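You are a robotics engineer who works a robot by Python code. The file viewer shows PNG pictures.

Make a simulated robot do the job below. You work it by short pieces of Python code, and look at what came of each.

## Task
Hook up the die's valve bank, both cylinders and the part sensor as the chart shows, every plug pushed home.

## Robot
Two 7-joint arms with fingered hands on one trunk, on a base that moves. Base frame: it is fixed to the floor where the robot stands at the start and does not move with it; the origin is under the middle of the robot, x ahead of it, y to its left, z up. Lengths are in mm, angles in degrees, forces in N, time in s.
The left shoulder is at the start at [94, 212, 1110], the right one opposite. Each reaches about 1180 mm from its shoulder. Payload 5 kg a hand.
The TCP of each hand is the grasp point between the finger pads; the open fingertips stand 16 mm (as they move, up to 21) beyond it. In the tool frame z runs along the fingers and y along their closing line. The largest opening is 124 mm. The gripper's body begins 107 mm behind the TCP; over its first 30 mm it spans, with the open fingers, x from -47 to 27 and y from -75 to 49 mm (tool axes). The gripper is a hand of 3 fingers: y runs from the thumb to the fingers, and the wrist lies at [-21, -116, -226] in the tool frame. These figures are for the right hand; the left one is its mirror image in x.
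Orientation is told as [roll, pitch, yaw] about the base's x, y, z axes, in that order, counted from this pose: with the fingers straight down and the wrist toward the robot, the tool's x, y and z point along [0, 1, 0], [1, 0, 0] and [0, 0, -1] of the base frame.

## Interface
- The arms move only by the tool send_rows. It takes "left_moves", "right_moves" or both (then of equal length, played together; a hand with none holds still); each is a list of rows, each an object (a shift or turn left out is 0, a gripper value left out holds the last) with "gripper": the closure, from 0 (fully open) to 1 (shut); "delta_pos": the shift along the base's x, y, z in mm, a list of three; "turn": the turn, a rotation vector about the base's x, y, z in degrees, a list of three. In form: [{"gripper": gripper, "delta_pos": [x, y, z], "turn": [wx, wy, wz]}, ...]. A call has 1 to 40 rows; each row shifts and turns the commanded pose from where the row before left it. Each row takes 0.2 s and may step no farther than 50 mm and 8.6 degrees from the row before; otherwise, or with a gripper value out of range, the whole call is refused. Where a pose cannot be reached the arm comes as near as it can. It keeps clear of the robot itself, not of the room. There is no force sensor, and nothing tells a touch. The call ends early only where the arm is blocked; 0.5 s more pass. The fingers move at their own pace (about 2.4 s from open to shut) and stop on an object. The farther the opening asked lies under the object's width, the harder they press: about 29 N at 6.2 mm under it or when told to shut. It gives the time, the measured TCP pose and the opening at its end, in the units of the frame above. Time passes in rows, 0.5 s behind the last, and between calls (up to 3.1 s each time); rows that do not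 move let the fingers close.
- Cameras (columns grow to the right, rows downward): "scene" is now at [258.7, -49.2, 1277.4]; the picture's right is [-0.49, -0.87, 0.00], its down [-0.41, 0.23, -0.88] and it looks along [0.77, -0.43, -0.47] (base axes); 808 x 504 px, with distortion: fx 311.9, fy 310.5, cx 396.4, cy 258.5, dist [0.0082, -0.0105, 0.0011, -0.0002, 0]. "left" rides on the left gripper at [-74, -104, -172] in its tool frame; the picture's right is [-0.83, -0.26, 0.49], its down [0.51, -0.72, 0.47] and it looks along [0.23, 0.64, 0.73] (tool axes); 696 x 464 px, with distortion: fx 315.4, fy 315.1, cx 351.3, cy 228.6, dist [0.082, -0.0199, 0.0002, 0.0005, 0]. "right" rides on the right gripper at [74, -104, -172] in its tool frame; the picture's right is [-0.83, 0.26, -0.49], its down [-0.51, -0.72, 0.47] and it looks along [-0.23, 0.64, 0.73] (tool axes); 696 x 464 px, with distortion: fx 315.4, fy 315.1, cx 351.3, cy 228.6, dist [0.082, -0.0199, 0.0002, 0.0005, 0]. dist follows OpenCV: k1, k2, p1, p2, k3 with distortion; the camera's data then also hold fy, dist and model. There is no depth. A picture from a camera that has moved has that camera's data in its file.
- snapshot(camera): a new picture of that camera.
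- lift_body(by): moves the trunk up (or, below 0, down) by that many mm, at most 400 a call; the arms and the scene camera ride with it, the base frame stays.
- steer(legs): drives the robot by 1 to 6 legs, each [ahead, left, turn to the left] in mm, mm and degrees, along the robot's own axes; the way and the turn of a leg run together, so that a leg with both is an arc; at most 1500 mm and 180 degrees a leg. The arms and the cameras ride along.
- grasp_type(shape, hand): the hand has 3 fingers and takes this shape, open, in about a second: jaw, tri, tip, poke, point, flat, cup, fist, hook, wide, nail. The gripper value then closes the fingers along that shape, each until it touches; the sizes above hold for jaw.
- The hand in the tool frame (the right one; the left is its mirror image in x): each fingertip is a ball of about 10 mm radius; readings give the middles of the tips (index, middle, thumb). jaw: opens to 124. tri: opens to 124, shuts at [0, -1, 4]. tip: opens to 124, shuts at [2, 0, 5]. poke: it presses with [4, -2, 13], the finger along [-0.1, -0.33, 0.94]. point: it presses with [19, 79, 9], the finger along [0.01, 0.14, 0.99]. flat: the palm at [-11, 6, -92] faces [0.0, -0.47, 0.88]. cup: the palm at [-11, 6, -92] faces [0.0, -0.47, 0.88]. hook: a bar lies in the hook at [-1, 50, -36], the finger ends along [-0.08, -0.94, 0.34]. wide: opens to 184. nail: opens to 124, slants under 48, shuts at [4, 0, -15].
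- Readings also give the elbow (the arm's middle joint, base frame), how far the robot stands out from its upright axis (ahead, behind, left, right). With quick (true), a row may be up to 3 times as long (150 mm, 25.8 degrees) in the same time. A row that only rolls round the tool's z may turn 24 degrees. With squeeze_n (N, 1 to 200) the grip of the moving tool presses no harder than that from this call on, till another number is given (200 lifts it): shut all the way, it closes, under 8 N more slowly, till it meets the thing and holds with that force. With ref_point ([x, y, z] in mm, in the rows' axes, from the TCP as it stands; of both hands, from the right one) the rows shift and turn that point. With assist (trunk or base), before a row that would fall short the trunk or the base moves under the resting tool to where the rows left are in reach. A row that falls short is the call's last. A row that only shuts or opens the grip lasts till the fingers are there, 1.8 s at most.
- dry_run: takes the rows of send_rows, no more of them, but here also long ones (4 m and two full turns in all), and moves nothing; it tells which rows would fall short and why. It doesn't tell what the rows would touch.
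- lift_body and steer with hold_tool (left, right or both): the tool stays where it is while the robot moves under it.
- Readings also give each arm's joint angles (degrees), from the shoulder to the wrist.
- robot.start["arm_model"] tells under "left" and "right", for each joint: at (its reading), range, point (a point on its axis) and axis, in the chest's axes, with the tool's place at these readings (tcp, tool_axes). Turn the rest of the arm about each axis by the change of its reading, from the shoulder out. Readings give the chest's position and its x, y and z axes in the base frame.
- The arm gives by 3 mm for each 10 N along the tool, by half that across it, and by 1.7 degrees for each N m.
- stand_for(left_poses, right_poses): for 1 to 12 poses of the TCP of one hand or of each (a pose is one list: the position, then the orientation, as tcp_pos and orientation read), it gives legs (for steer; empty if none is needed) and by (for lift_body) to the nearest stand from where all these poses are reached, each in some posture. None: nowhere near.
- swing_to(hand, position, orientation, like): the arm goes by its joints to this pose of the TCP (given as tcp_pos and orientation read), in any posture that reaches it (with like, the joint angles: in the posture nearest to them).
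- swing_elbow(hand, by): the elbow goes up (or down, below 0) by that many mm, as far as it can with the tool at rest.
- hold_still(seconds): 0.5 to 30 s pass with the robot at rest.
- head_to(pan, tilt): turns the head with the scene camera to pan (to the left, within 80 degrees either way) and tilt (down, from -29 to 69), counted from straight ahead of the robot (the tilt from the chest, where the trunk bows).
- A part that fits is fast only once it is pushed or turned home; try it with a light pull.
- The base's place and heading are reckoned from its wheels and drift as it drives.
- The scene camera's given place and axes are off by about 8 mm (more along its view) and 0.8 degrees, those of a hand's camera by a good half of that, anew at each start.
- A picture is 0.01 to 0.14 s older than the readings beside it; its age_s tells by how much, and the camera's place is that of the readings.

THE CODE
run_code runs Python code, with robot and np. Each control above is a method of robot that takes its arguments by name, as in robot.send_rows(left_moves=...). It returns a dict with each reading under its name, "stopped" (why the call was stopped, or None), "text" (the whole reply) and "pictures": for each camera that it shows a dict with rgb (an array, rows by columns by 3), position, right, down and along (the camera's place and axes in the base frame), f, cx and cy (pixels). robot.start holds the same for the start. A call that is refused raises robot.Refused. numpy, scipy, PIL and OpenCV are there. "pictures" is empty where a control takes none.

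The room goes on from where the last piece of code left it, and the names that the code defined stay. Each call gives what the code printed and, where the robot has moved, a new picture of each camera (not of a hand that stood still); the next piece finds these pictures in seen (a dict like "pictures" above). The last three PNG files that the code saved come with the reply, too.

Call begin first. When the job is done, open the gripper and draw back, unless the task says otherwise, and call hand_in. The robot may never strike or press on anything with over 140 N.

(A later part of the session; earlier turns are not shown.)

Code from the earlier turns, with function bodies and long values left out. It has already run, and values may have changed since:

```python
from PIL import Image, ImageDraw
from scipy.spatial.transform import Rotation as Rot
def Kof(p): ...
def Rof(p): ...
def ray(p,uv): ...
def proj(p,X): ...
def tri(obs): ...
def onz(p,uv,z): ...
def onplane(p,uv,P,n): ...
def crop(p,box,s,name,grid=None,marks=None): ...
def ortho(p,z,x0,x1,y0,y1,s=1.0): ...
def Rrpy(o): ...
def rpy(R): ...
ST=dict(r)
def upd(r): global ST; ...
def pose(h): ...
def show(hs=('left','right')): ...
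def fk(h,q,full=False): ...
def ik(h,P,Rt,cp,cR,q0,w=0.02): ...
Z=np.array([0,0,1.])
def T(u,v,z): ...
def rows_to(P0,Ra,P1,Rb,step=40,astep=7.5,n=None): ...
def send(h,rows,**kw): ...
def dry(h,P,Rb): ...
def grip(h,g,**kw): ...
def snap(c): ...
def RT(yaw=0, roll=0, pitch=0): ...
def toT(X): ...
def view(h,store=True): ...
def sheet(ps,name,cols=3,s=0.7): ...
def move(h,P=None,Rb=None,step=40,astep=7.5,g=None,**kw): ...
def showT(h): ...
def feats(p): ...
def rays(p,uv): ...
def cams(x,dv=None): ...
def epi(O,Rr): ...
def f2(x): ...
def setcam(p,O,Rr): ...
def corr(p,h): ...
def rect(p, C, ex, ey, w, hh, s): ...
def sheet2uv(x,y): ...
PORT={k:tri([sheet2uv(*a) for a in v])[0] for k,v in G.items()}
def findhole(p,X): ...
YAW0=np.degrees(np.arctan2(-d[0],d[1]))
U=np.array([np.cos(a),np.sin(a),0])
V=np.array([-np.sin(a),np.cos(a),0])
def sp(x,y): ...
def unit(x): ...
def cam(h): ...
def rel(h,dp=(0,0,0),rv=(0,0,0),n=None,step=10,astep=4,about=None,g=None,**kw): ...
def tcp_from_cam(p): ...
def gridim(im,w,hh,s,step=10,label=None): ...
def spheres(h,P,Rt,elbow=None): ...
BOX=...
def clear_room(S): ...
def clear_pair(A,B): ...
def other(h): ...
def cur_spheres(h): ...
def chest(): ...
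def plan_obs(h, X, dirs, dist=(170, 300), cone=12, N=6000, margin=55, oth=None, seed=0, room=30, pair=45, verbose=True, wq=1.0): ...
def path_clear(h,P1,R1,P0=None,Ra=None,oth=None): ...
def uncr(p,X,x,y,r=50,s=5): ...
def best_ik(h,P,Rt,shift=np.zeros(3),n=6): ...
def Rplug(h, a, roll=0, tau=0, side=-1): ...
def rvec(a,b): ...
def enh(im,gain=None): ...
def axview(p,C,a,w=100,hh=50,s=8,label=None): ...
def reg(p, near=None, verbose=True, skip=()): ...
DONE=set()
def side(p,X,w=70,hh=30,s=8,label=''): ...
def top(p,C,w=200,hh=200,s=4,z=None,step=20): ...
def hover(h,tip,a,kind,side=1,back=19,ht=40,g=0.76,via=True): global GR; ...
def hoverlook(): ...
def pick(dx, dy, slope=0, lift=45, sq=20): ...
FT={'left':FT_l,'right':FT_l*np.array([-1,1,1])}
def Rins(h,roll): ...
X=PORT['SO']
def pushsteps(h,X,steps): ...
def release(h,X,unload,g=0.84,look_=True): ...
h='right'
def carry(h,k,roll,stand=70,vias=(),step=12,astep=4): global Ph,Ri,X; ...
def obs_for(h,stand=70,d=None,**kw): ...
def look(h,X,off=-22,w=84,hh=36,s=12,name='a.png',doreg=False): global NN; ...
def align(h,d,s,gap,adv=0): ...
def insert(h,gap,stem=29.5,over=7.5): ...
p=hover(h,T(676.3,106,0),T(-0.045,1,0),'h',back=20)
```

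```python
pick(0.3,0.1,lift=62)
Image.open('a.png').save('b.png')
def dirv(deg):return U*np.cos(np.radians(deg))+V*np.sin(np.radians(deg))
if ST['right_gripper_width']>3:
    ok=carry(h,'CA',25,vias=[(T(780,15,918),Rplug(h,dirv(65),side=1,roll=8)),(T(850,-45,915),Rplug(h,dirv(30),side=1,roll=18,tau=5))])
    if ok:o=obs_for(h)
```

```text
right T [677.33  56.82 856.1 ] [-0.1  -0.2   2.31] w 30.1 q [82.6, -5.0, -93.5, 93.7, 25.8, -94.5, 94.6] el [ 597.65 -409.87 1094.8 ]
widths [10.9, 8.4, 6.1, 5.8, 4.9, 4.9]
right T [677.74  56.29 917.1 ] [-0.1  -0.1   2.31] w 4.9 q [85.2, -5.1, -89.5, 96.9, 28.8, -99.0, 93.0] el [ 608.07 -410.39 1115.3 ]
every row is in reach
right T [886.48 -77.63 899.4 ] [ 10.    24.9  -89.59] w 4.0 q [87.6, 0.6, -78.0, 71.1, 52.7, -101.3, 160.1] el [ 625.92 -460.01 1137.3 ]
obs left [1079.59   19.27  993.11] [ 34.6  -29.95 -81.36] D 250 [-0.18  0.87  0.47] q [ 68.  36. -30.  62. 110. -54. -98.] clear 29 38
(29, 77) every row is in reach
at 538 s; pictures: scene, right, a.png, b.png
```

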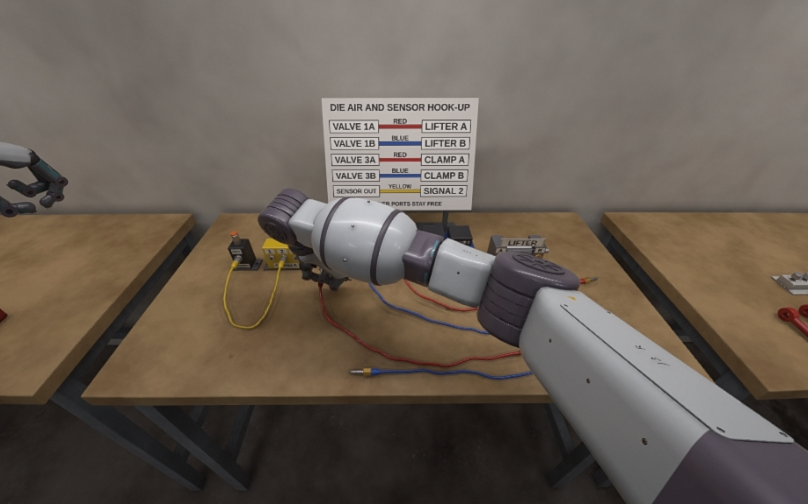

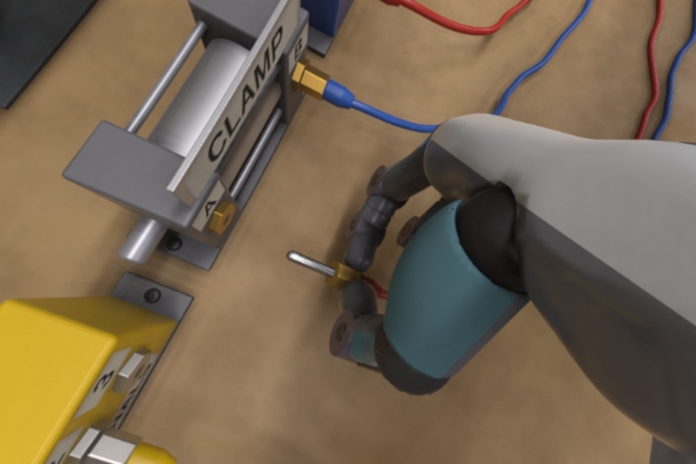

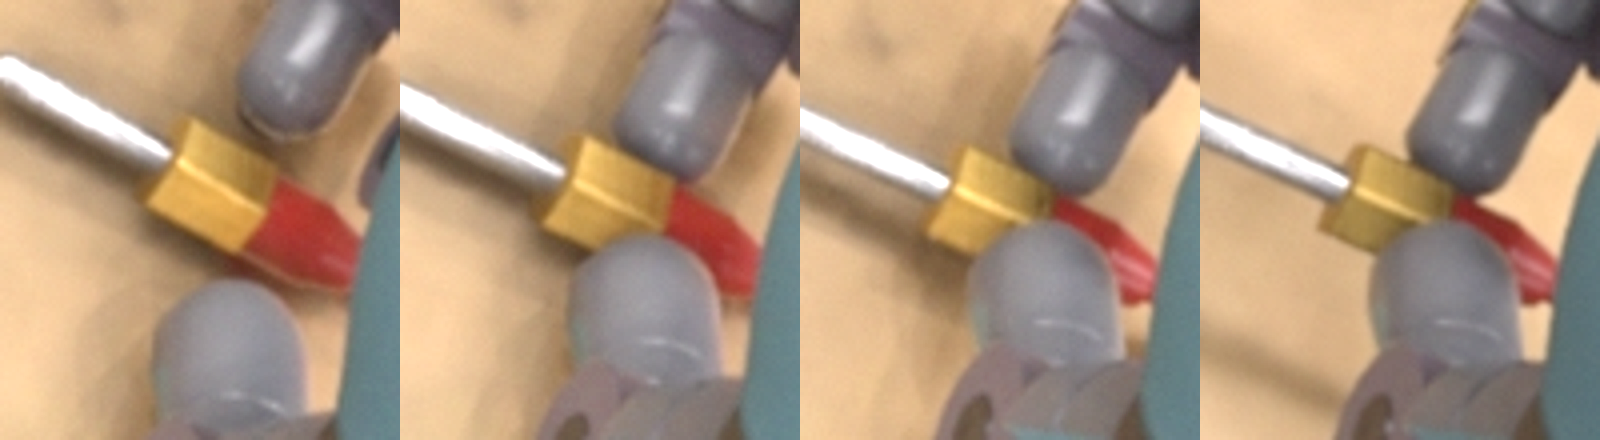

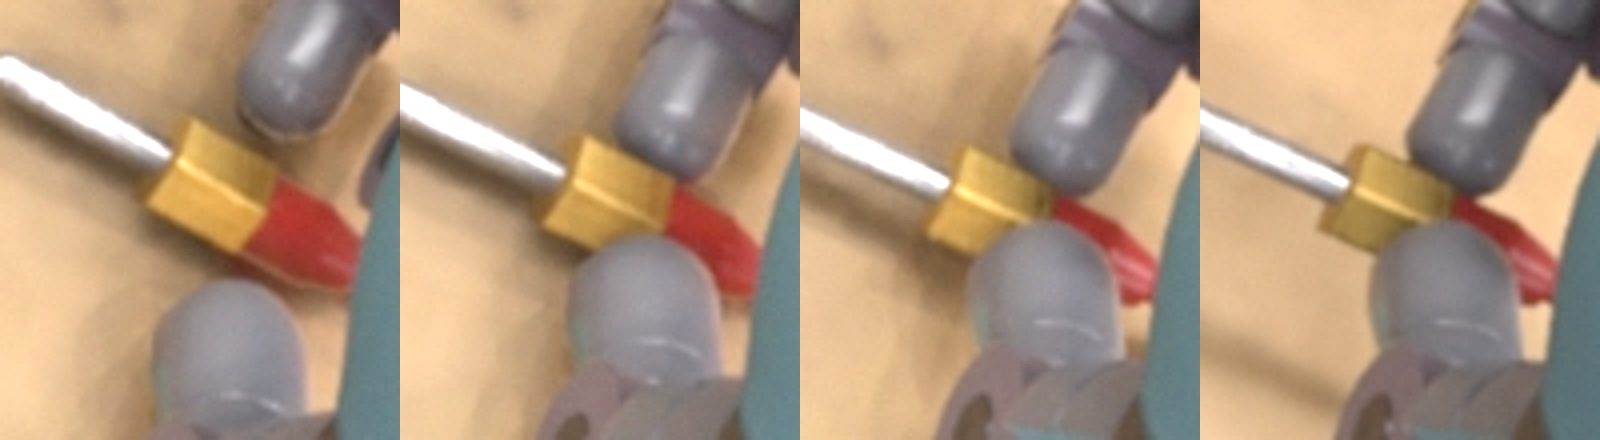

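```python
def RTo(o_):return Rot.from_euler('z',YAW0,degrees=True).as_matrix()@Rrpy(o_)
OBS={'left':(T(64.2,111.5,127.4),RTo([64.9,-31.6,-107.7]))}
o=(X+OBS['left'][0],OBS['left'][1])
pc=path_clear('left',o[0]+60*V+30*Z-40*U,o[1]);print(pc,dry('left',*o).split('\n')[0],ST['right_fingertips'])
if min(pc)>25:
    move('left',o[0]+60*V+30*Z-40*U,o[1],step=30);move('left',*o,step=15);showT('left')
    rel(h,32*U,step=8);showT(h)
    pl,pr=look(h,X,off=-22)
```

```text
(65, 93) every row is in reach [[11.1, 10.1, -13.4], [-12.8, -3.6, -71.0], [5.0, -15.2, -15.1]]
left T [1041.69   29.51 1036.6 ] [  64.9   -31.7  -107.79] w 5.6 q [61.3, 38.6, -23.4, 64.3, 132.0, -60.3, -133.1] el [ 461.23  226.59 1043.5 ]
right T [918.42 -77.08 898.9 ] [  9.9   25.   -89.49] w 4.7 q [89.1, -1.3, -77.8, 64.6, 52.8, -99.1, 156.1] el [ 627.83 -442.47 1146.5 ]
at 545 s; pictures: scene, right, left, a.png
```

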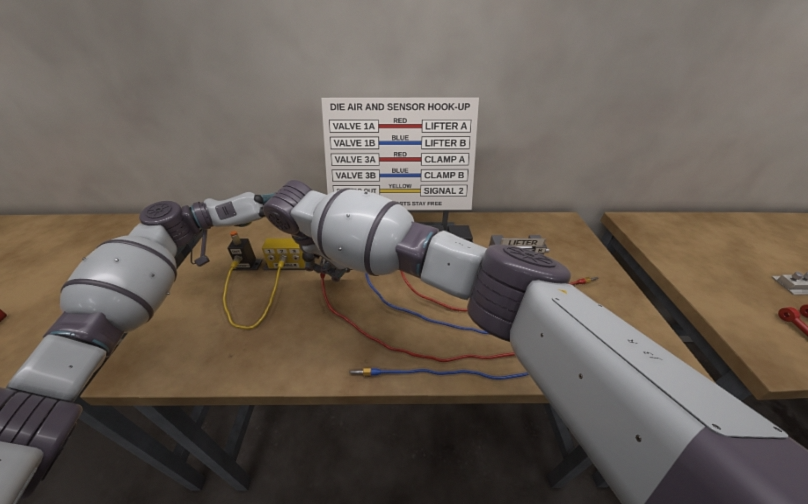

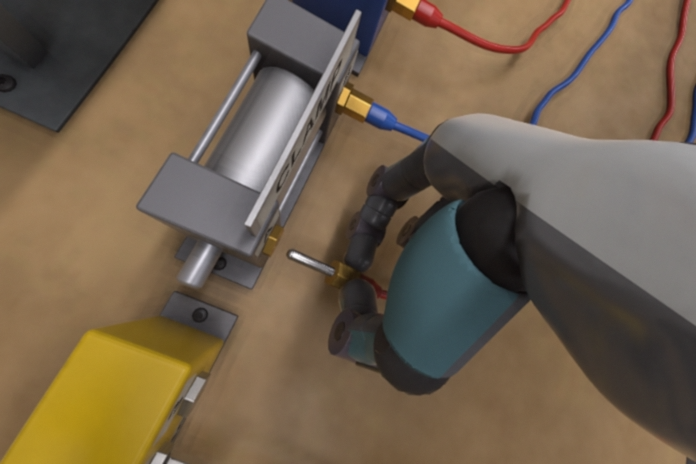

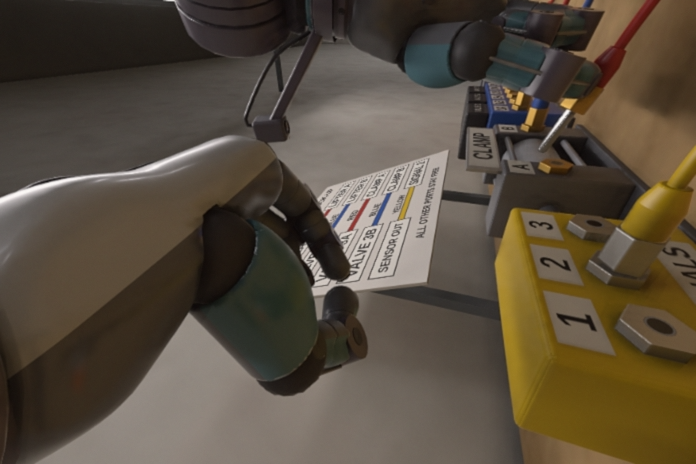

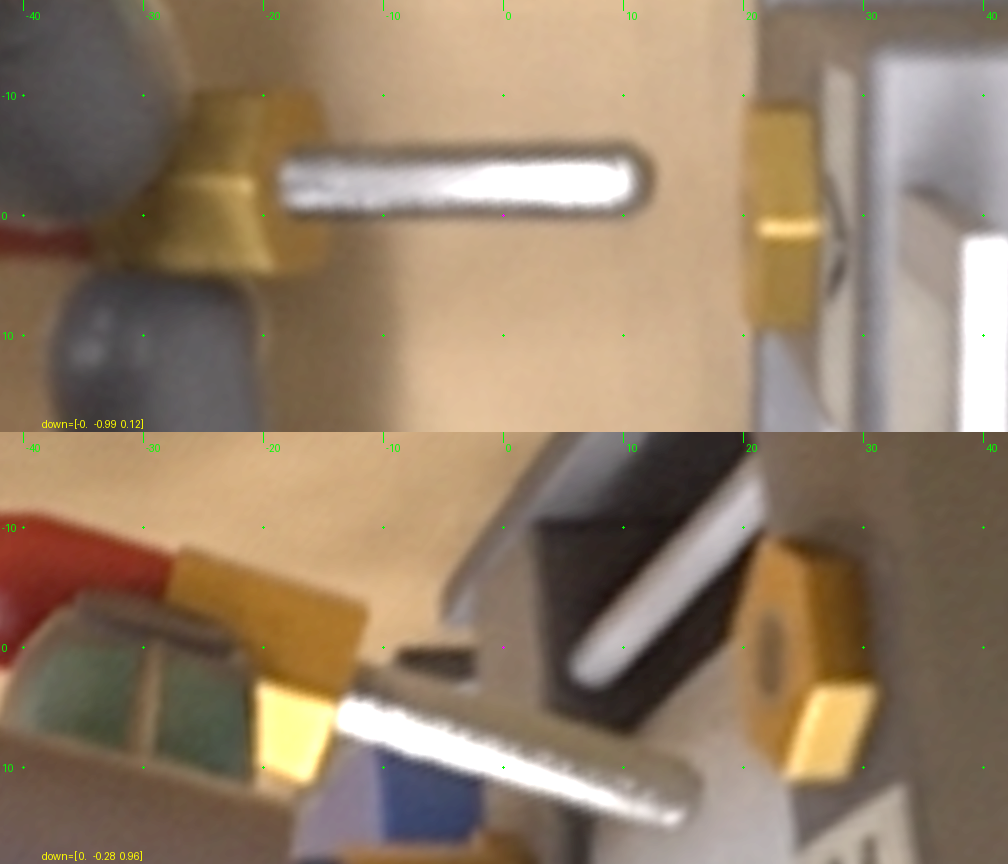

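```python
rel(h,-10*U,step=5)
align(h,[-3.15,11.3],[-0.01,0.267],17.5,adv=8)
pl,pr=look(h,X,off=-22);print(ST['right_fingertips'])
```

```text
offset v,z [ 4.79 13.18] slope deg [ 2.63 16.71]
right T [912.   -78.61 901.4 ] [ -8.2   23.4  -99.79] w 4.7 q [96.5, -6.6, -86.3, 47.5, 76.3, -100.1, 149.3] el [ 635.83 -398.45 1200.3 ]
[[11.1, 10.1, -13.4], [-12.8, -3.6, -71.0], [4.8, -15.6, -15.3]]
at 549 s; pictures: scene, right, a.png
```

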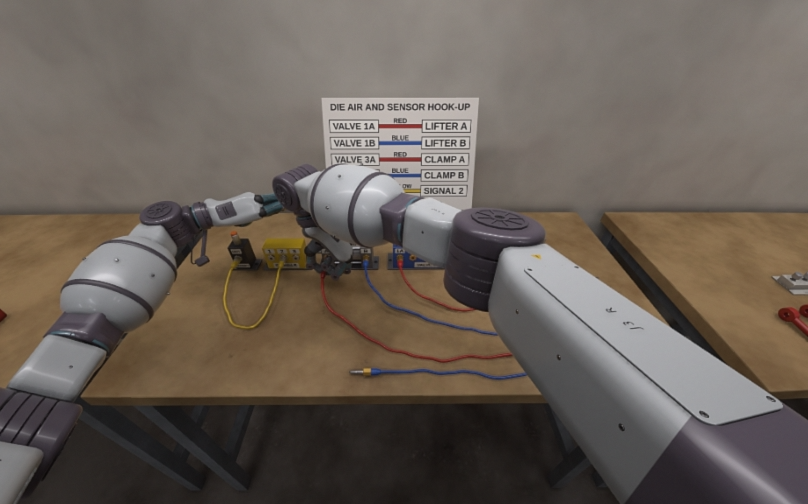

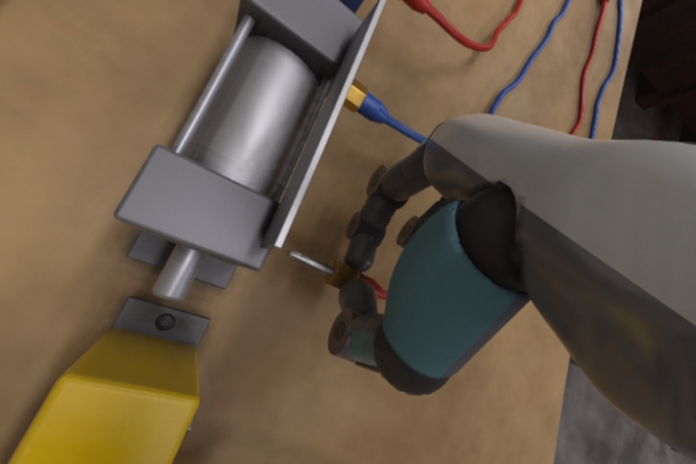

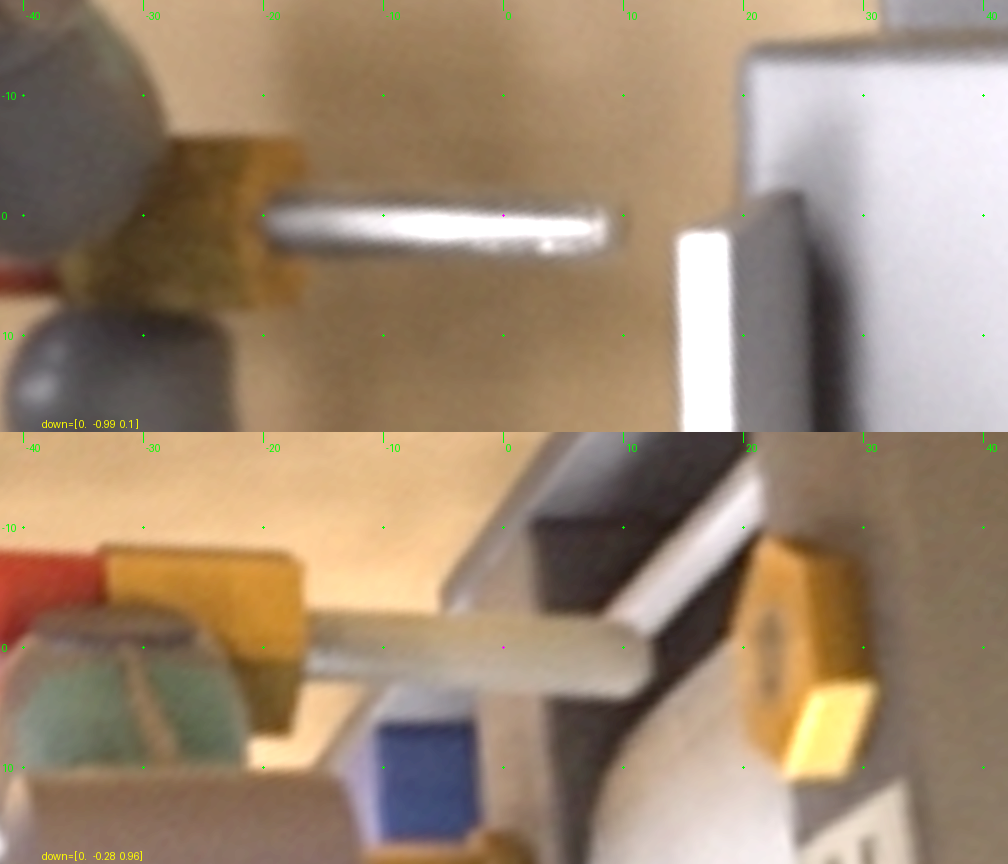

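```python
align(h,[0.6,0.1],[0.014,0.04],10,adv=6)
u0=pose(h)[0]@U;ims=[];tot=0
for d in (10,11):
    rel(h,d*U,step=2);tot+=d;lag=tot-(pose(h)[0]@U-u0);print(tot,lag);ims+=[side(cam('left'),X),side(cam(h),X)]
    if lag>4:break
sheet(ims,'a.png',cols=2,s=1);showT(h)
```

```text
offset v,z [-0.61 -0.08] slope deg [-0.58  2.22]
right T [918.44 -79.63 904.  ] [-10.2   23.1  -99.89] w 4.7 q [96.8, -8.4, -85.9, 42.6, 77.0, -101.1, 145.3] el [ 634.42 -383.12 1206.5 ]
10 0.6286954560117692
21 0.8457910102305277
right T [938.59 -78.35 903.5 ] [-10.3   23.1  -99.99] w 4.3 q [97.4, -12.1, -85.7, 33.7, 76.2, -100.1, 140.2] el [ 630.52 -354.22 1214.7 ]
at 554 s; pictures: scene, right, a.png
```

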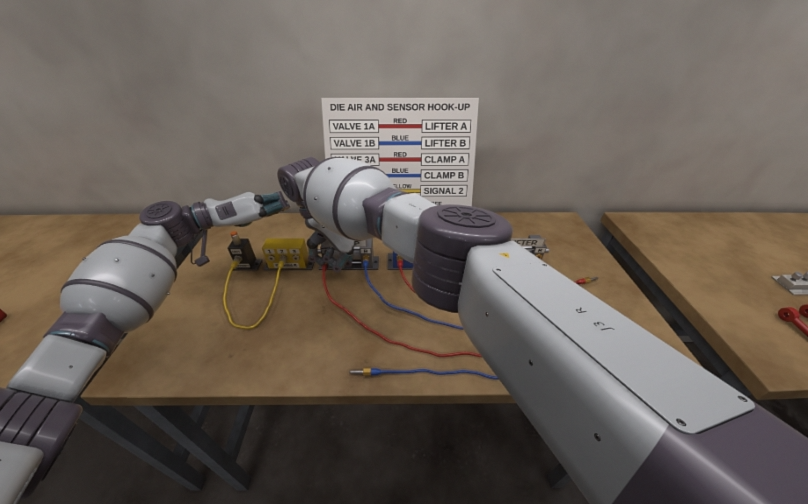

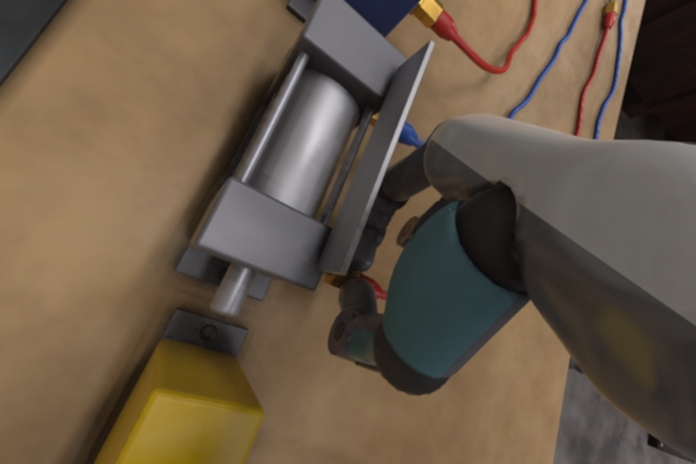

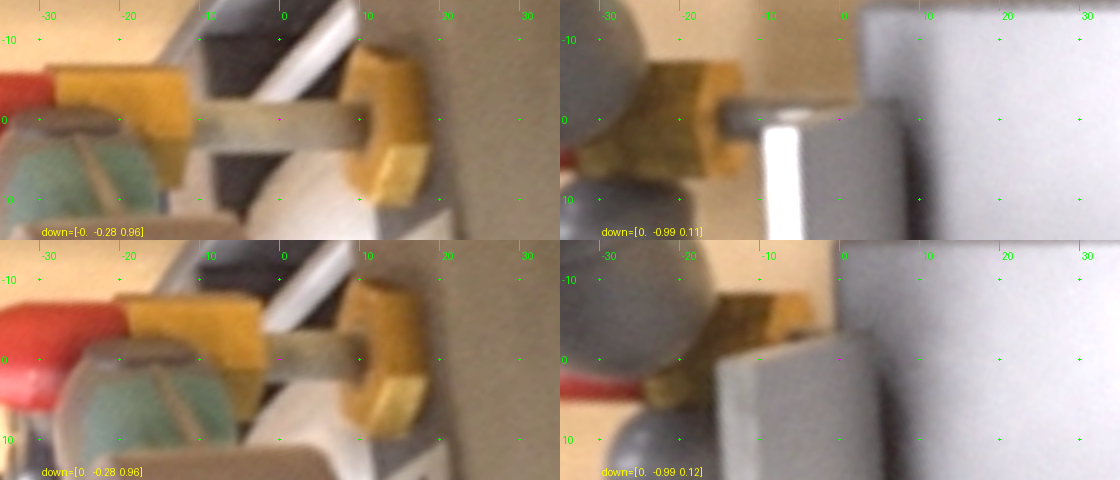

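```python
grip(h,0.82);upd(robot.hold_still(seconds=0.5));print(ST['right_fingertips'])
Ri=Rot.from_rotvec(np.radians(2.5)*V).as_matrix()@Rins(h,25)
Pn=X-14.5*U-Ri@FT[h]-2*U
move(h,Pn,Ri,step=3,astep=3);showT(h)
pl,pr=look(h,X,off=-18)
```

```text
[[5.0, 20.5, -13.6], [-13.2, -3.5, -57.3], [3.1, -22.9, -16.7]]
right T [941.57 -78.96 901.5 ] [  6.9   24.9  -90.49] w 21.9 q [97.3, -3.0, -90.0, 56.7, 68.1, -91.7, 154.2] el [ 639.95 -428.44 1205.8 ]
at 557 s; pictures: scene, right, a.png
```

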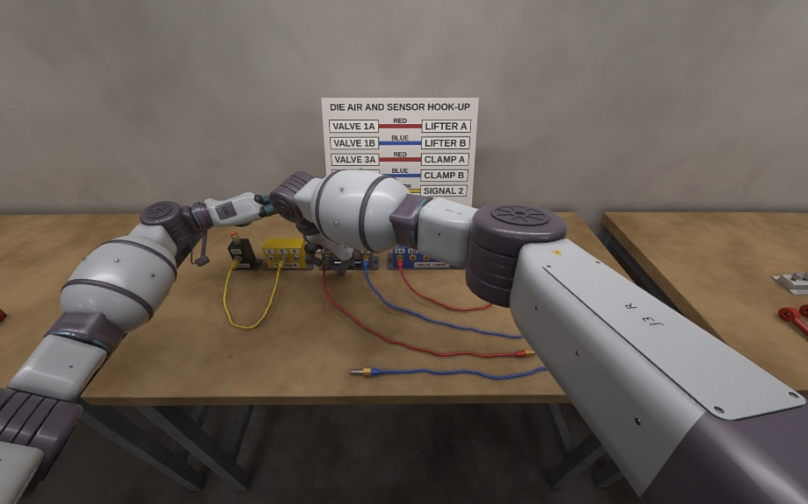

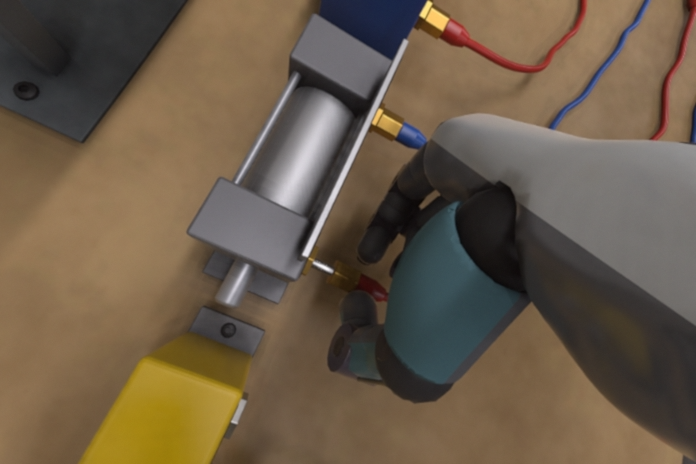

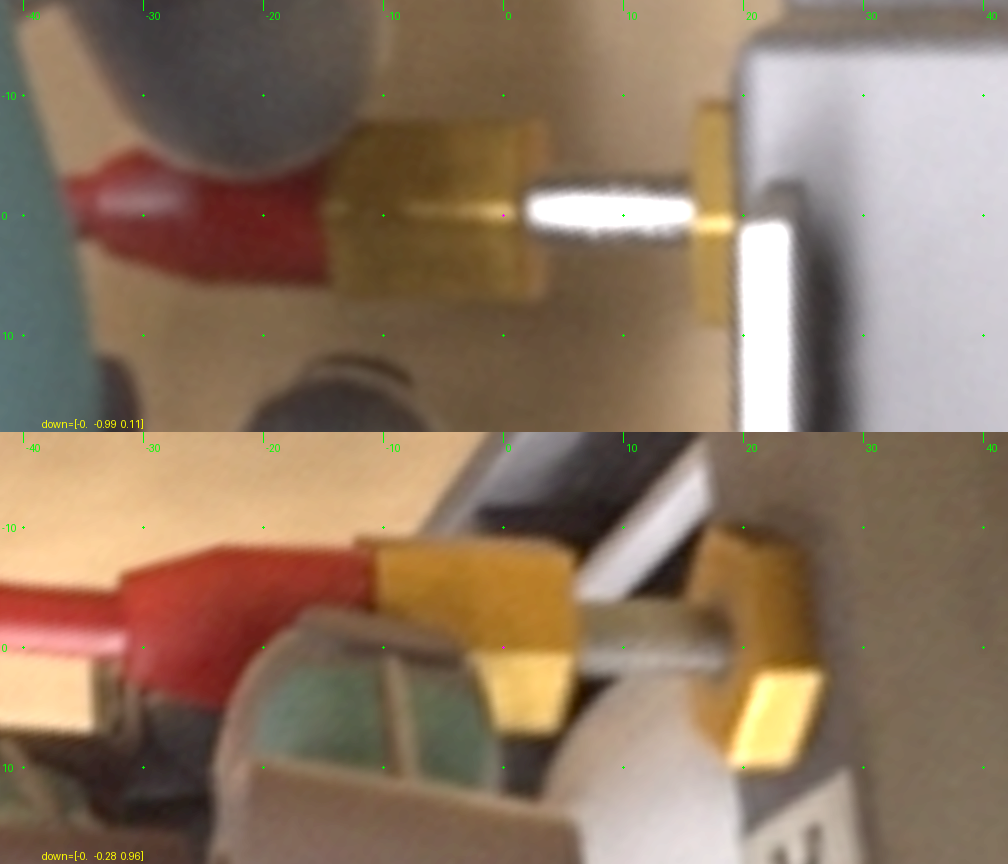

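```python
rel(h,-1.0*Z,n=1)
grip(h,1.0,squeeze_n=8);rel(h,g=1.0,n=3,squeeze_n=18);rel(h,g=1.0,n=2,squeeze_n=29);print(ST['right_fingertips'])
pushsteps(h,X,(0,14,4.5,3));print(ST['right_fingertips'])
```

```text
[[7.8, 10.4, -14.0], [-11.7, -3.3, -68.2], [3.4, -16.2, -16.3]]
right T [940.89 -80.12 901.1 ] [  6.8   24.9  -90.69] w 4.8 q [97.2, -3.0, -89.9, 56.6, 68.1, -91.7, 154.2] el [ 641.16 -425.84 1204.3 ]
right T [952.64 -79.65 899.9 ] [  6.9   24.9  -90.69] w 4.2 q [97.2, -4.3, -89.6, 53.1, 67.9, -91.1, 152.2] el [ 640.09 -417.18 1205.7 ]
right T [955.83 -78.79 900.6 ] [  6.8   24.9  -90.79] w 4.2 q [97.2, -4.7, -89.5, 51.9, 67.9, -90.9, 151.5] el [ 641.3  -409.17 1207.7 ]
right T [957.23 -79.11 901.4 ] [  6.8   24.9  -90.79] w 4.1 q [97.2, -5.0, -89.5, 51.4, 67.9, -90.9, 151.2] el [ 639.37 -411.2  1203.9 ]
[[5.8, 11.9, -13.1], [-11.9, -2.3, -69.7], [1.0, -16.1, -16.2]]
at 565 s; pictures: scene, right, a.png
```

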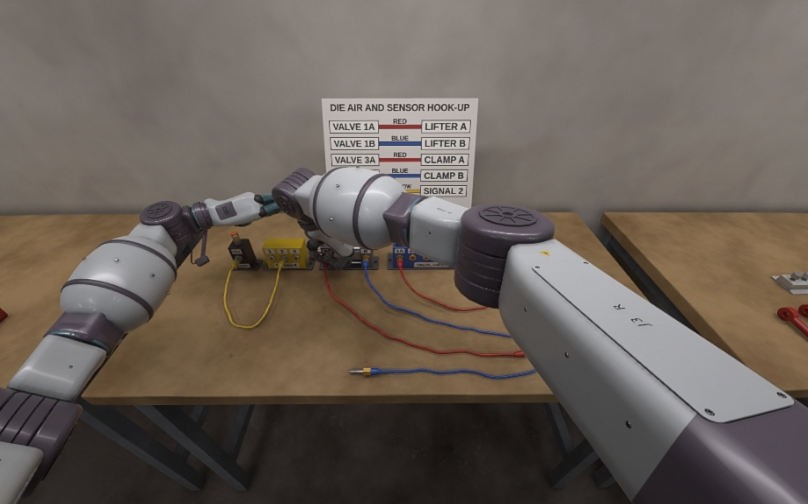

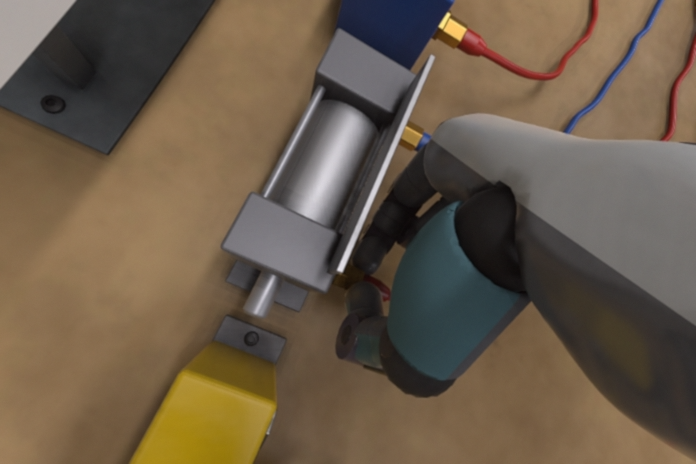

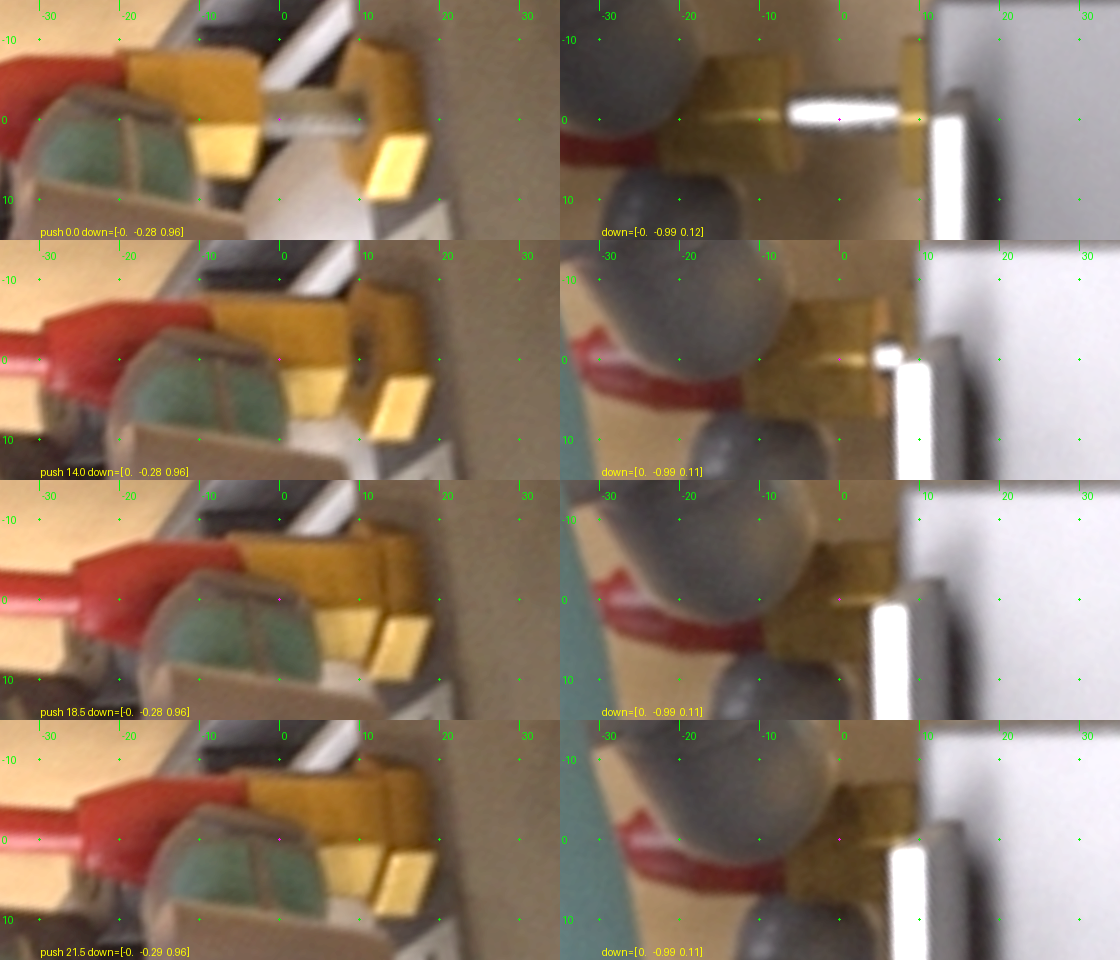

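```python
release(h,X,6.5);DONE.add('CA');BOX.append(((900,-92,860),(977,-70,920)))
move(h,T(820,-300,1040),RT(-20),step=25,astep=6);move(h,T(780,-750,1100),RT(10),step=35);showT(h)
rel('left',60*V+60*Z-100*U,step=30);move('left',T(780,120,1100),RT(0));showT('left')
sc=snap('scene')
Image.fromarray(gridim(rect(sc,T(830,-270,865),-V,-U,1300,500,1.2),1300,500,1.2,step=100)).save('b.png')
```

```text
right T [ 911.06 -105.85  957.6 ] [  6.8   24.9  -90.49] w 21.4 q [99.8, 3.5, -87.6, 69.8, 69.9, -97.2, 159.3] el [ 647.83 -482.66 1228.1 ]
right T [ 779.68 -751.12 1099.3 ] [0.1  0.   9.71] w 21.4 q [121.8, 83.9, -101.2, 111.1, 79.2, -55.0, 20.6] el [ 256.13 -956.11 1320.  ]
left T [ 779.77  118.71 1099.7 ] [ 0.2  -0.1   0.21] w 5.6 q [70.3, 75.8, -43.9, 120.1, 61.5, -73.0, 42.3] el [ 314.15  393.3  1241.9 ]
at 583 s; pictures: scene, right, left, a.png, b.png
```

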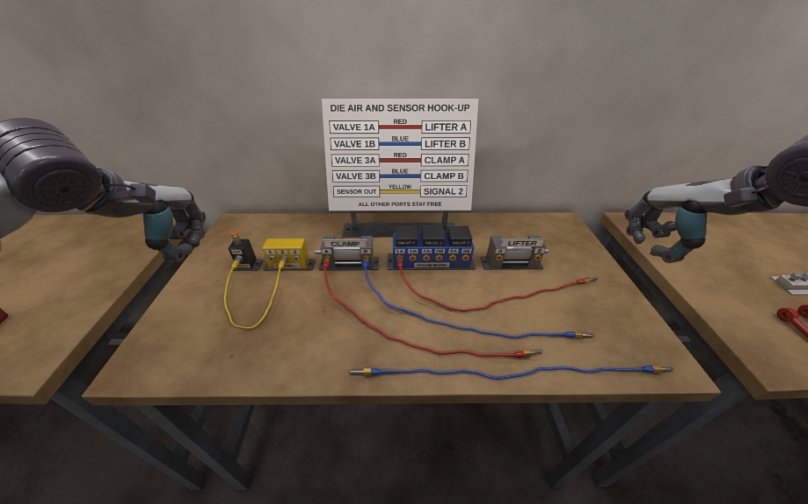

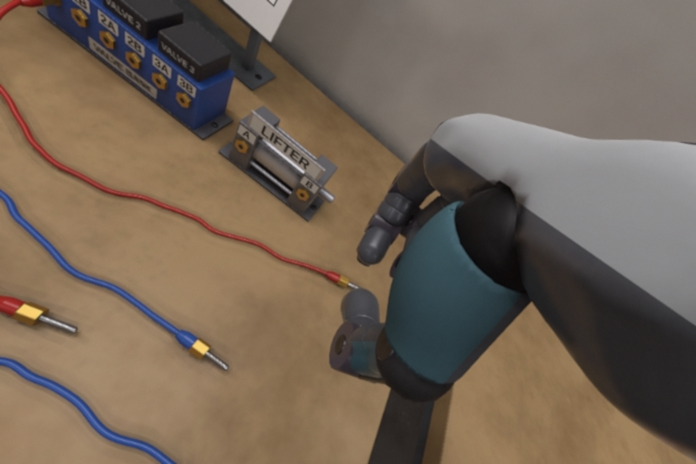

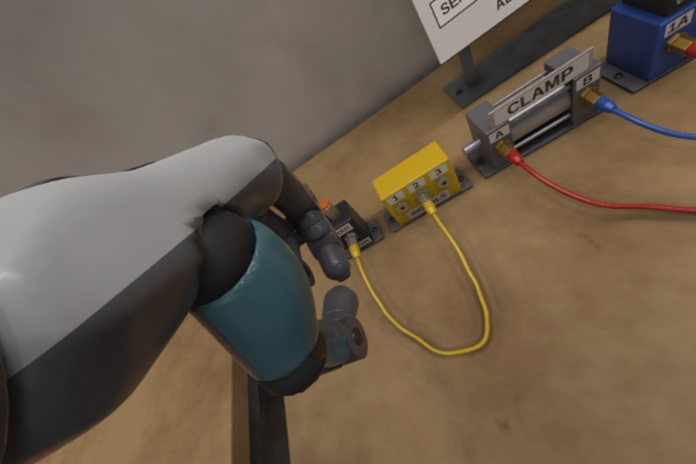

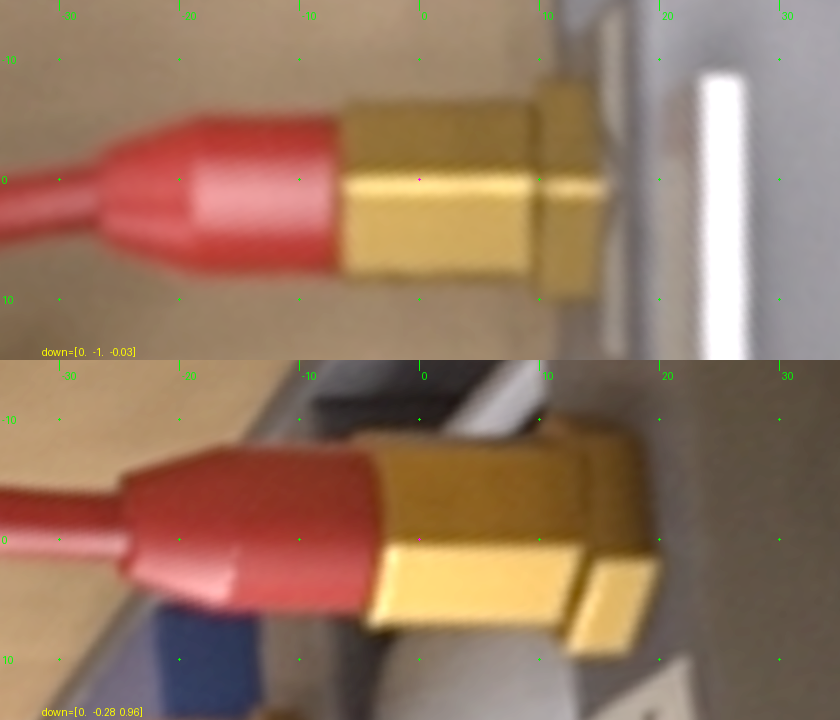

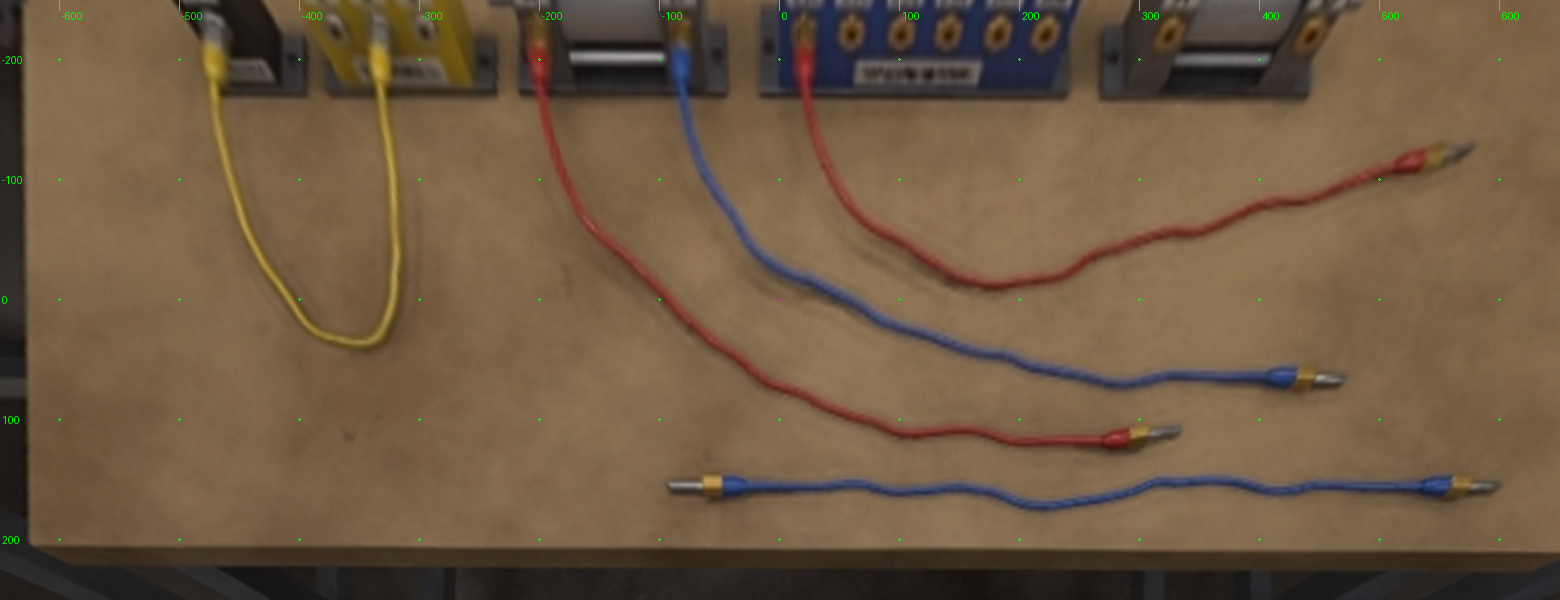

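```python
h='left';ims=[]
o=plan_obs(h,PORT['S2'],T(0,0,1),dist=(90,200),cone=5,N=40000,margin=45,room=22,wq=1)
if o is not None:
    pc=path_clear(h,*o);print(pc,dry(h,*o).split('\n')[0])
```

```text
obs left [1112.84   90.76  916.59] [ 18.13  12.25 -39.71] D 168 [-0.01  0.    1.  ] q [ 88.  29. -58.  45.  62. -61. -37.] clear 23 727
(-7, 683) every row is in reach
at 583 s; pictures: scene
```

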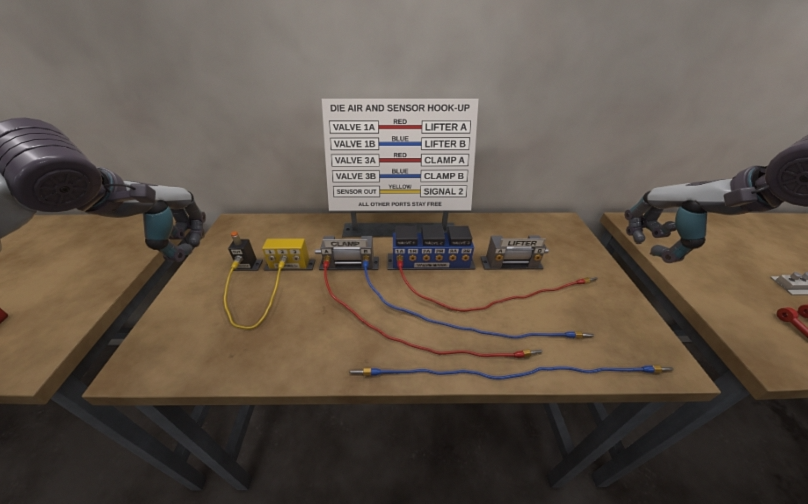

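```python
X=PORT['S2'];Ri=RTo([-7.4,25,90.3]);Pn=T(953.5,38.9,901.5)
grip(h,0.81)
Pa=Pn-65*Ri[:,2]-35*U
print(path_clear(h,Pa+30*Z,Ri))
move(h,Pa+30*Z,Ri,step=25,astep=6);move(h,Pa,Ri,step=15)
ims=[axview(cam(h),X-10*U,U,w=60,hh=26,s=14)[0]]
move(h,Pn-25*Ri[:,2],Ri,step=10);rel(h,Pn-pose(h)[0],step=6);showT(h)
ims.append(axview(cam(h),X-10*U,U,w=60,hh=26,s=14)[0])
sheet(ims,'a.png',cols=1,s=1)
```

```text
(45, 663)
left T [954.11  39.39 900.7 ] [-7.3  24.8  90.11] w 21.1 q [73.7, 39.8, -50.8, 81.3, 47.0, -99.4, 122.1] el [ 510.27  219.93 1104.1 ]
at 592 s; pictures: scene, left, a.png
```

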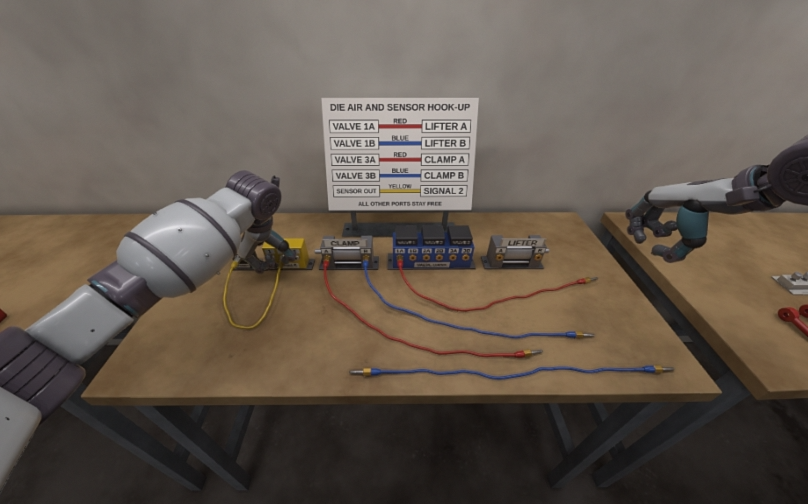

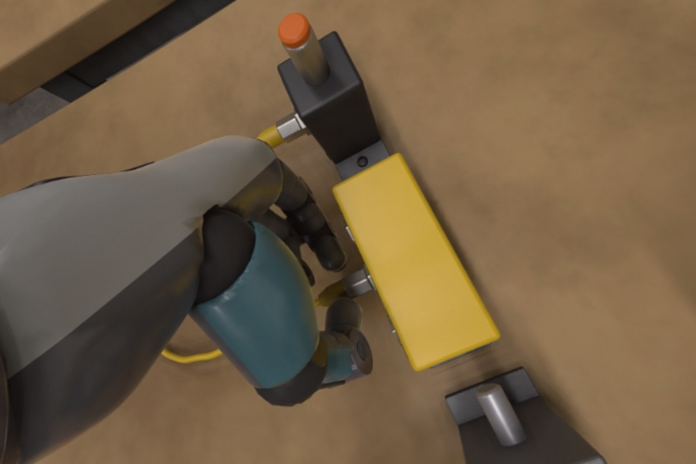

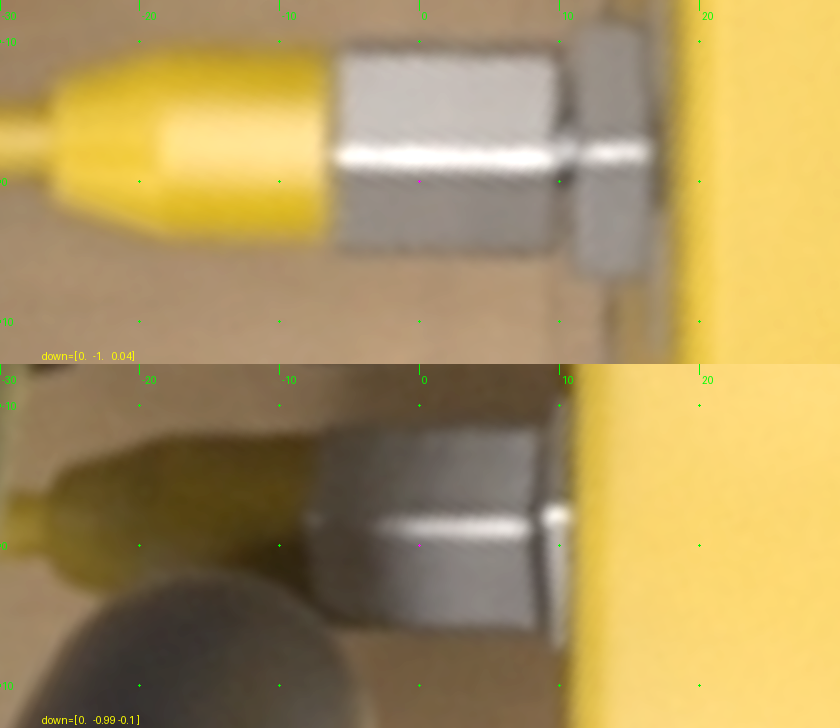

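```python
ims=[ims[0]]
grip(h,1.0,squeeze_n=8);rel(h,g=1.0,n=3,squeeze_n=18);rel(h,g=1.0,n=2,squeeze_n=29)
u0=pose(h)[0]@U
rel(h,6*U,step=1.5);print(6-(pose(h)[0]@U-u0));rel(h,3.5*U,step=1.5);print(9.5-(pose(h)[0]@U-u0),ST['left_fingertips'])
ims.append(axview(cam(h),X-10*U,U,w=60,hh=26,s=14)[0])
rel(h,-7*U,step=2);grip(h,0.84)
P,Rt=pose(h);rel(h,-25*Rt[:,2]-3*U,step=8);rel(h,-40*Rt[:,2]-34*U,step=15);showT(h)
ims.append(axview(cam(h),X-10*U,U,w=60,hh=26,s=14)[0])
rel(h,125.5*V,step=20);ims.append(axview(cam(h),PORT['SO']-10*U,U,w=60,hh=26,s=14)[0])
sheet(ims,'a.png',cols=2,s=1)
```

```text
1.9034165112398114
3.6267375079247586 [[-5.5, 12.5, -13.7], [13.1, -4.1, -71.3], [-1.1, -16.6, -16.6]]
left T [909.11  67.09 958.  ] [-7.1  25.3  90.31] w 21.5 q [73.0, 46.2, -47.4, 90.9, 51.4, -104.7, 123.6] el [ 480.59  266.51 1122.2 ]
at 605 s; pictures: scene, left, a.png
```

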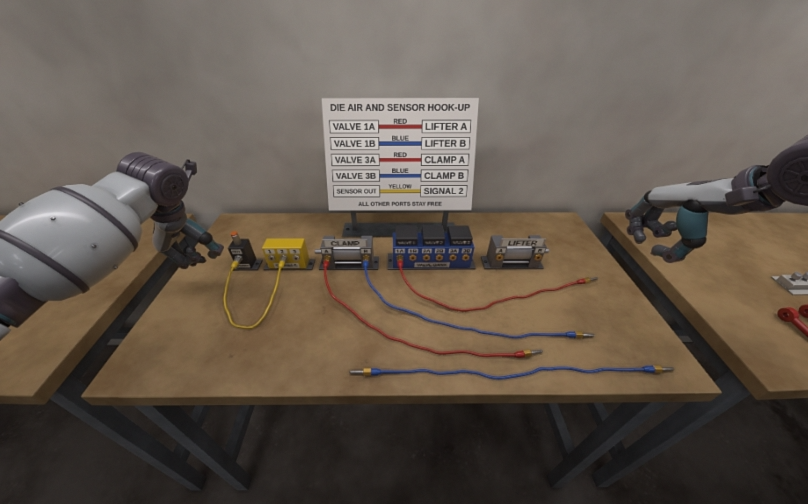

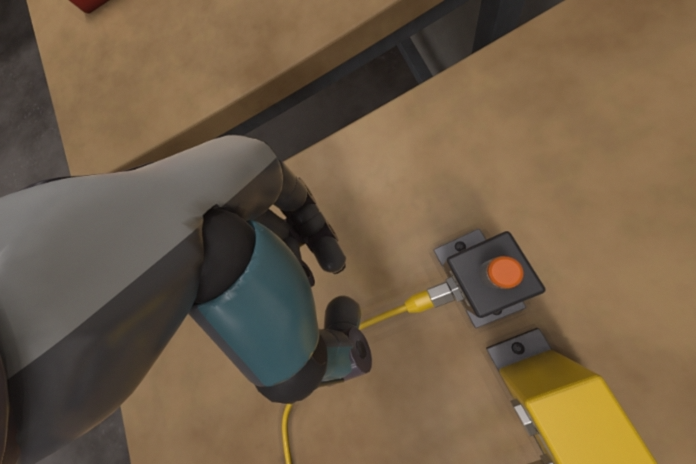

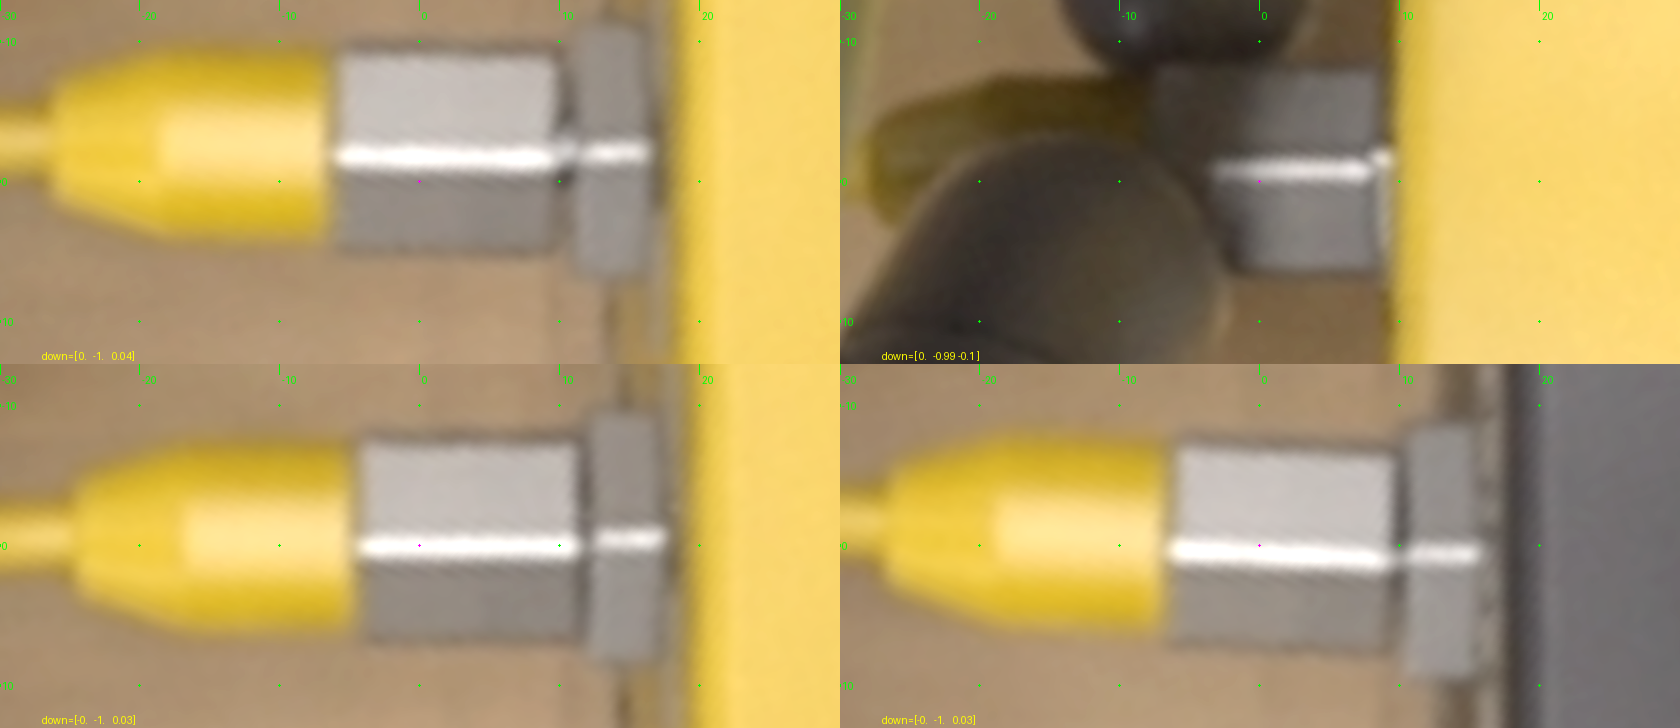

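```python
rel(h,80*Z-50*U,step=25);move(h,T(780,100,1100),RT(0),step=30);showT(h)
upd(robot.head_to(pan=-70,tilt=35));ps=snap('scene');Image.fromarray(ps['rgb']).save('a.png')
print(ST['stands out'])
```

```text
left T [ 778.38   99.13 1100.4 ] [-0.3  -0.2  -0.19] w 21.5 q [71.8, 74.3, -45.2, 121.3, 60.6, -74.2, 44.1] el [ 321.3   391.81 1236.6 ]
[727.0, 260.0, 755.0, 762.0]
at 611 s; pictures: scene, left, a.png
```

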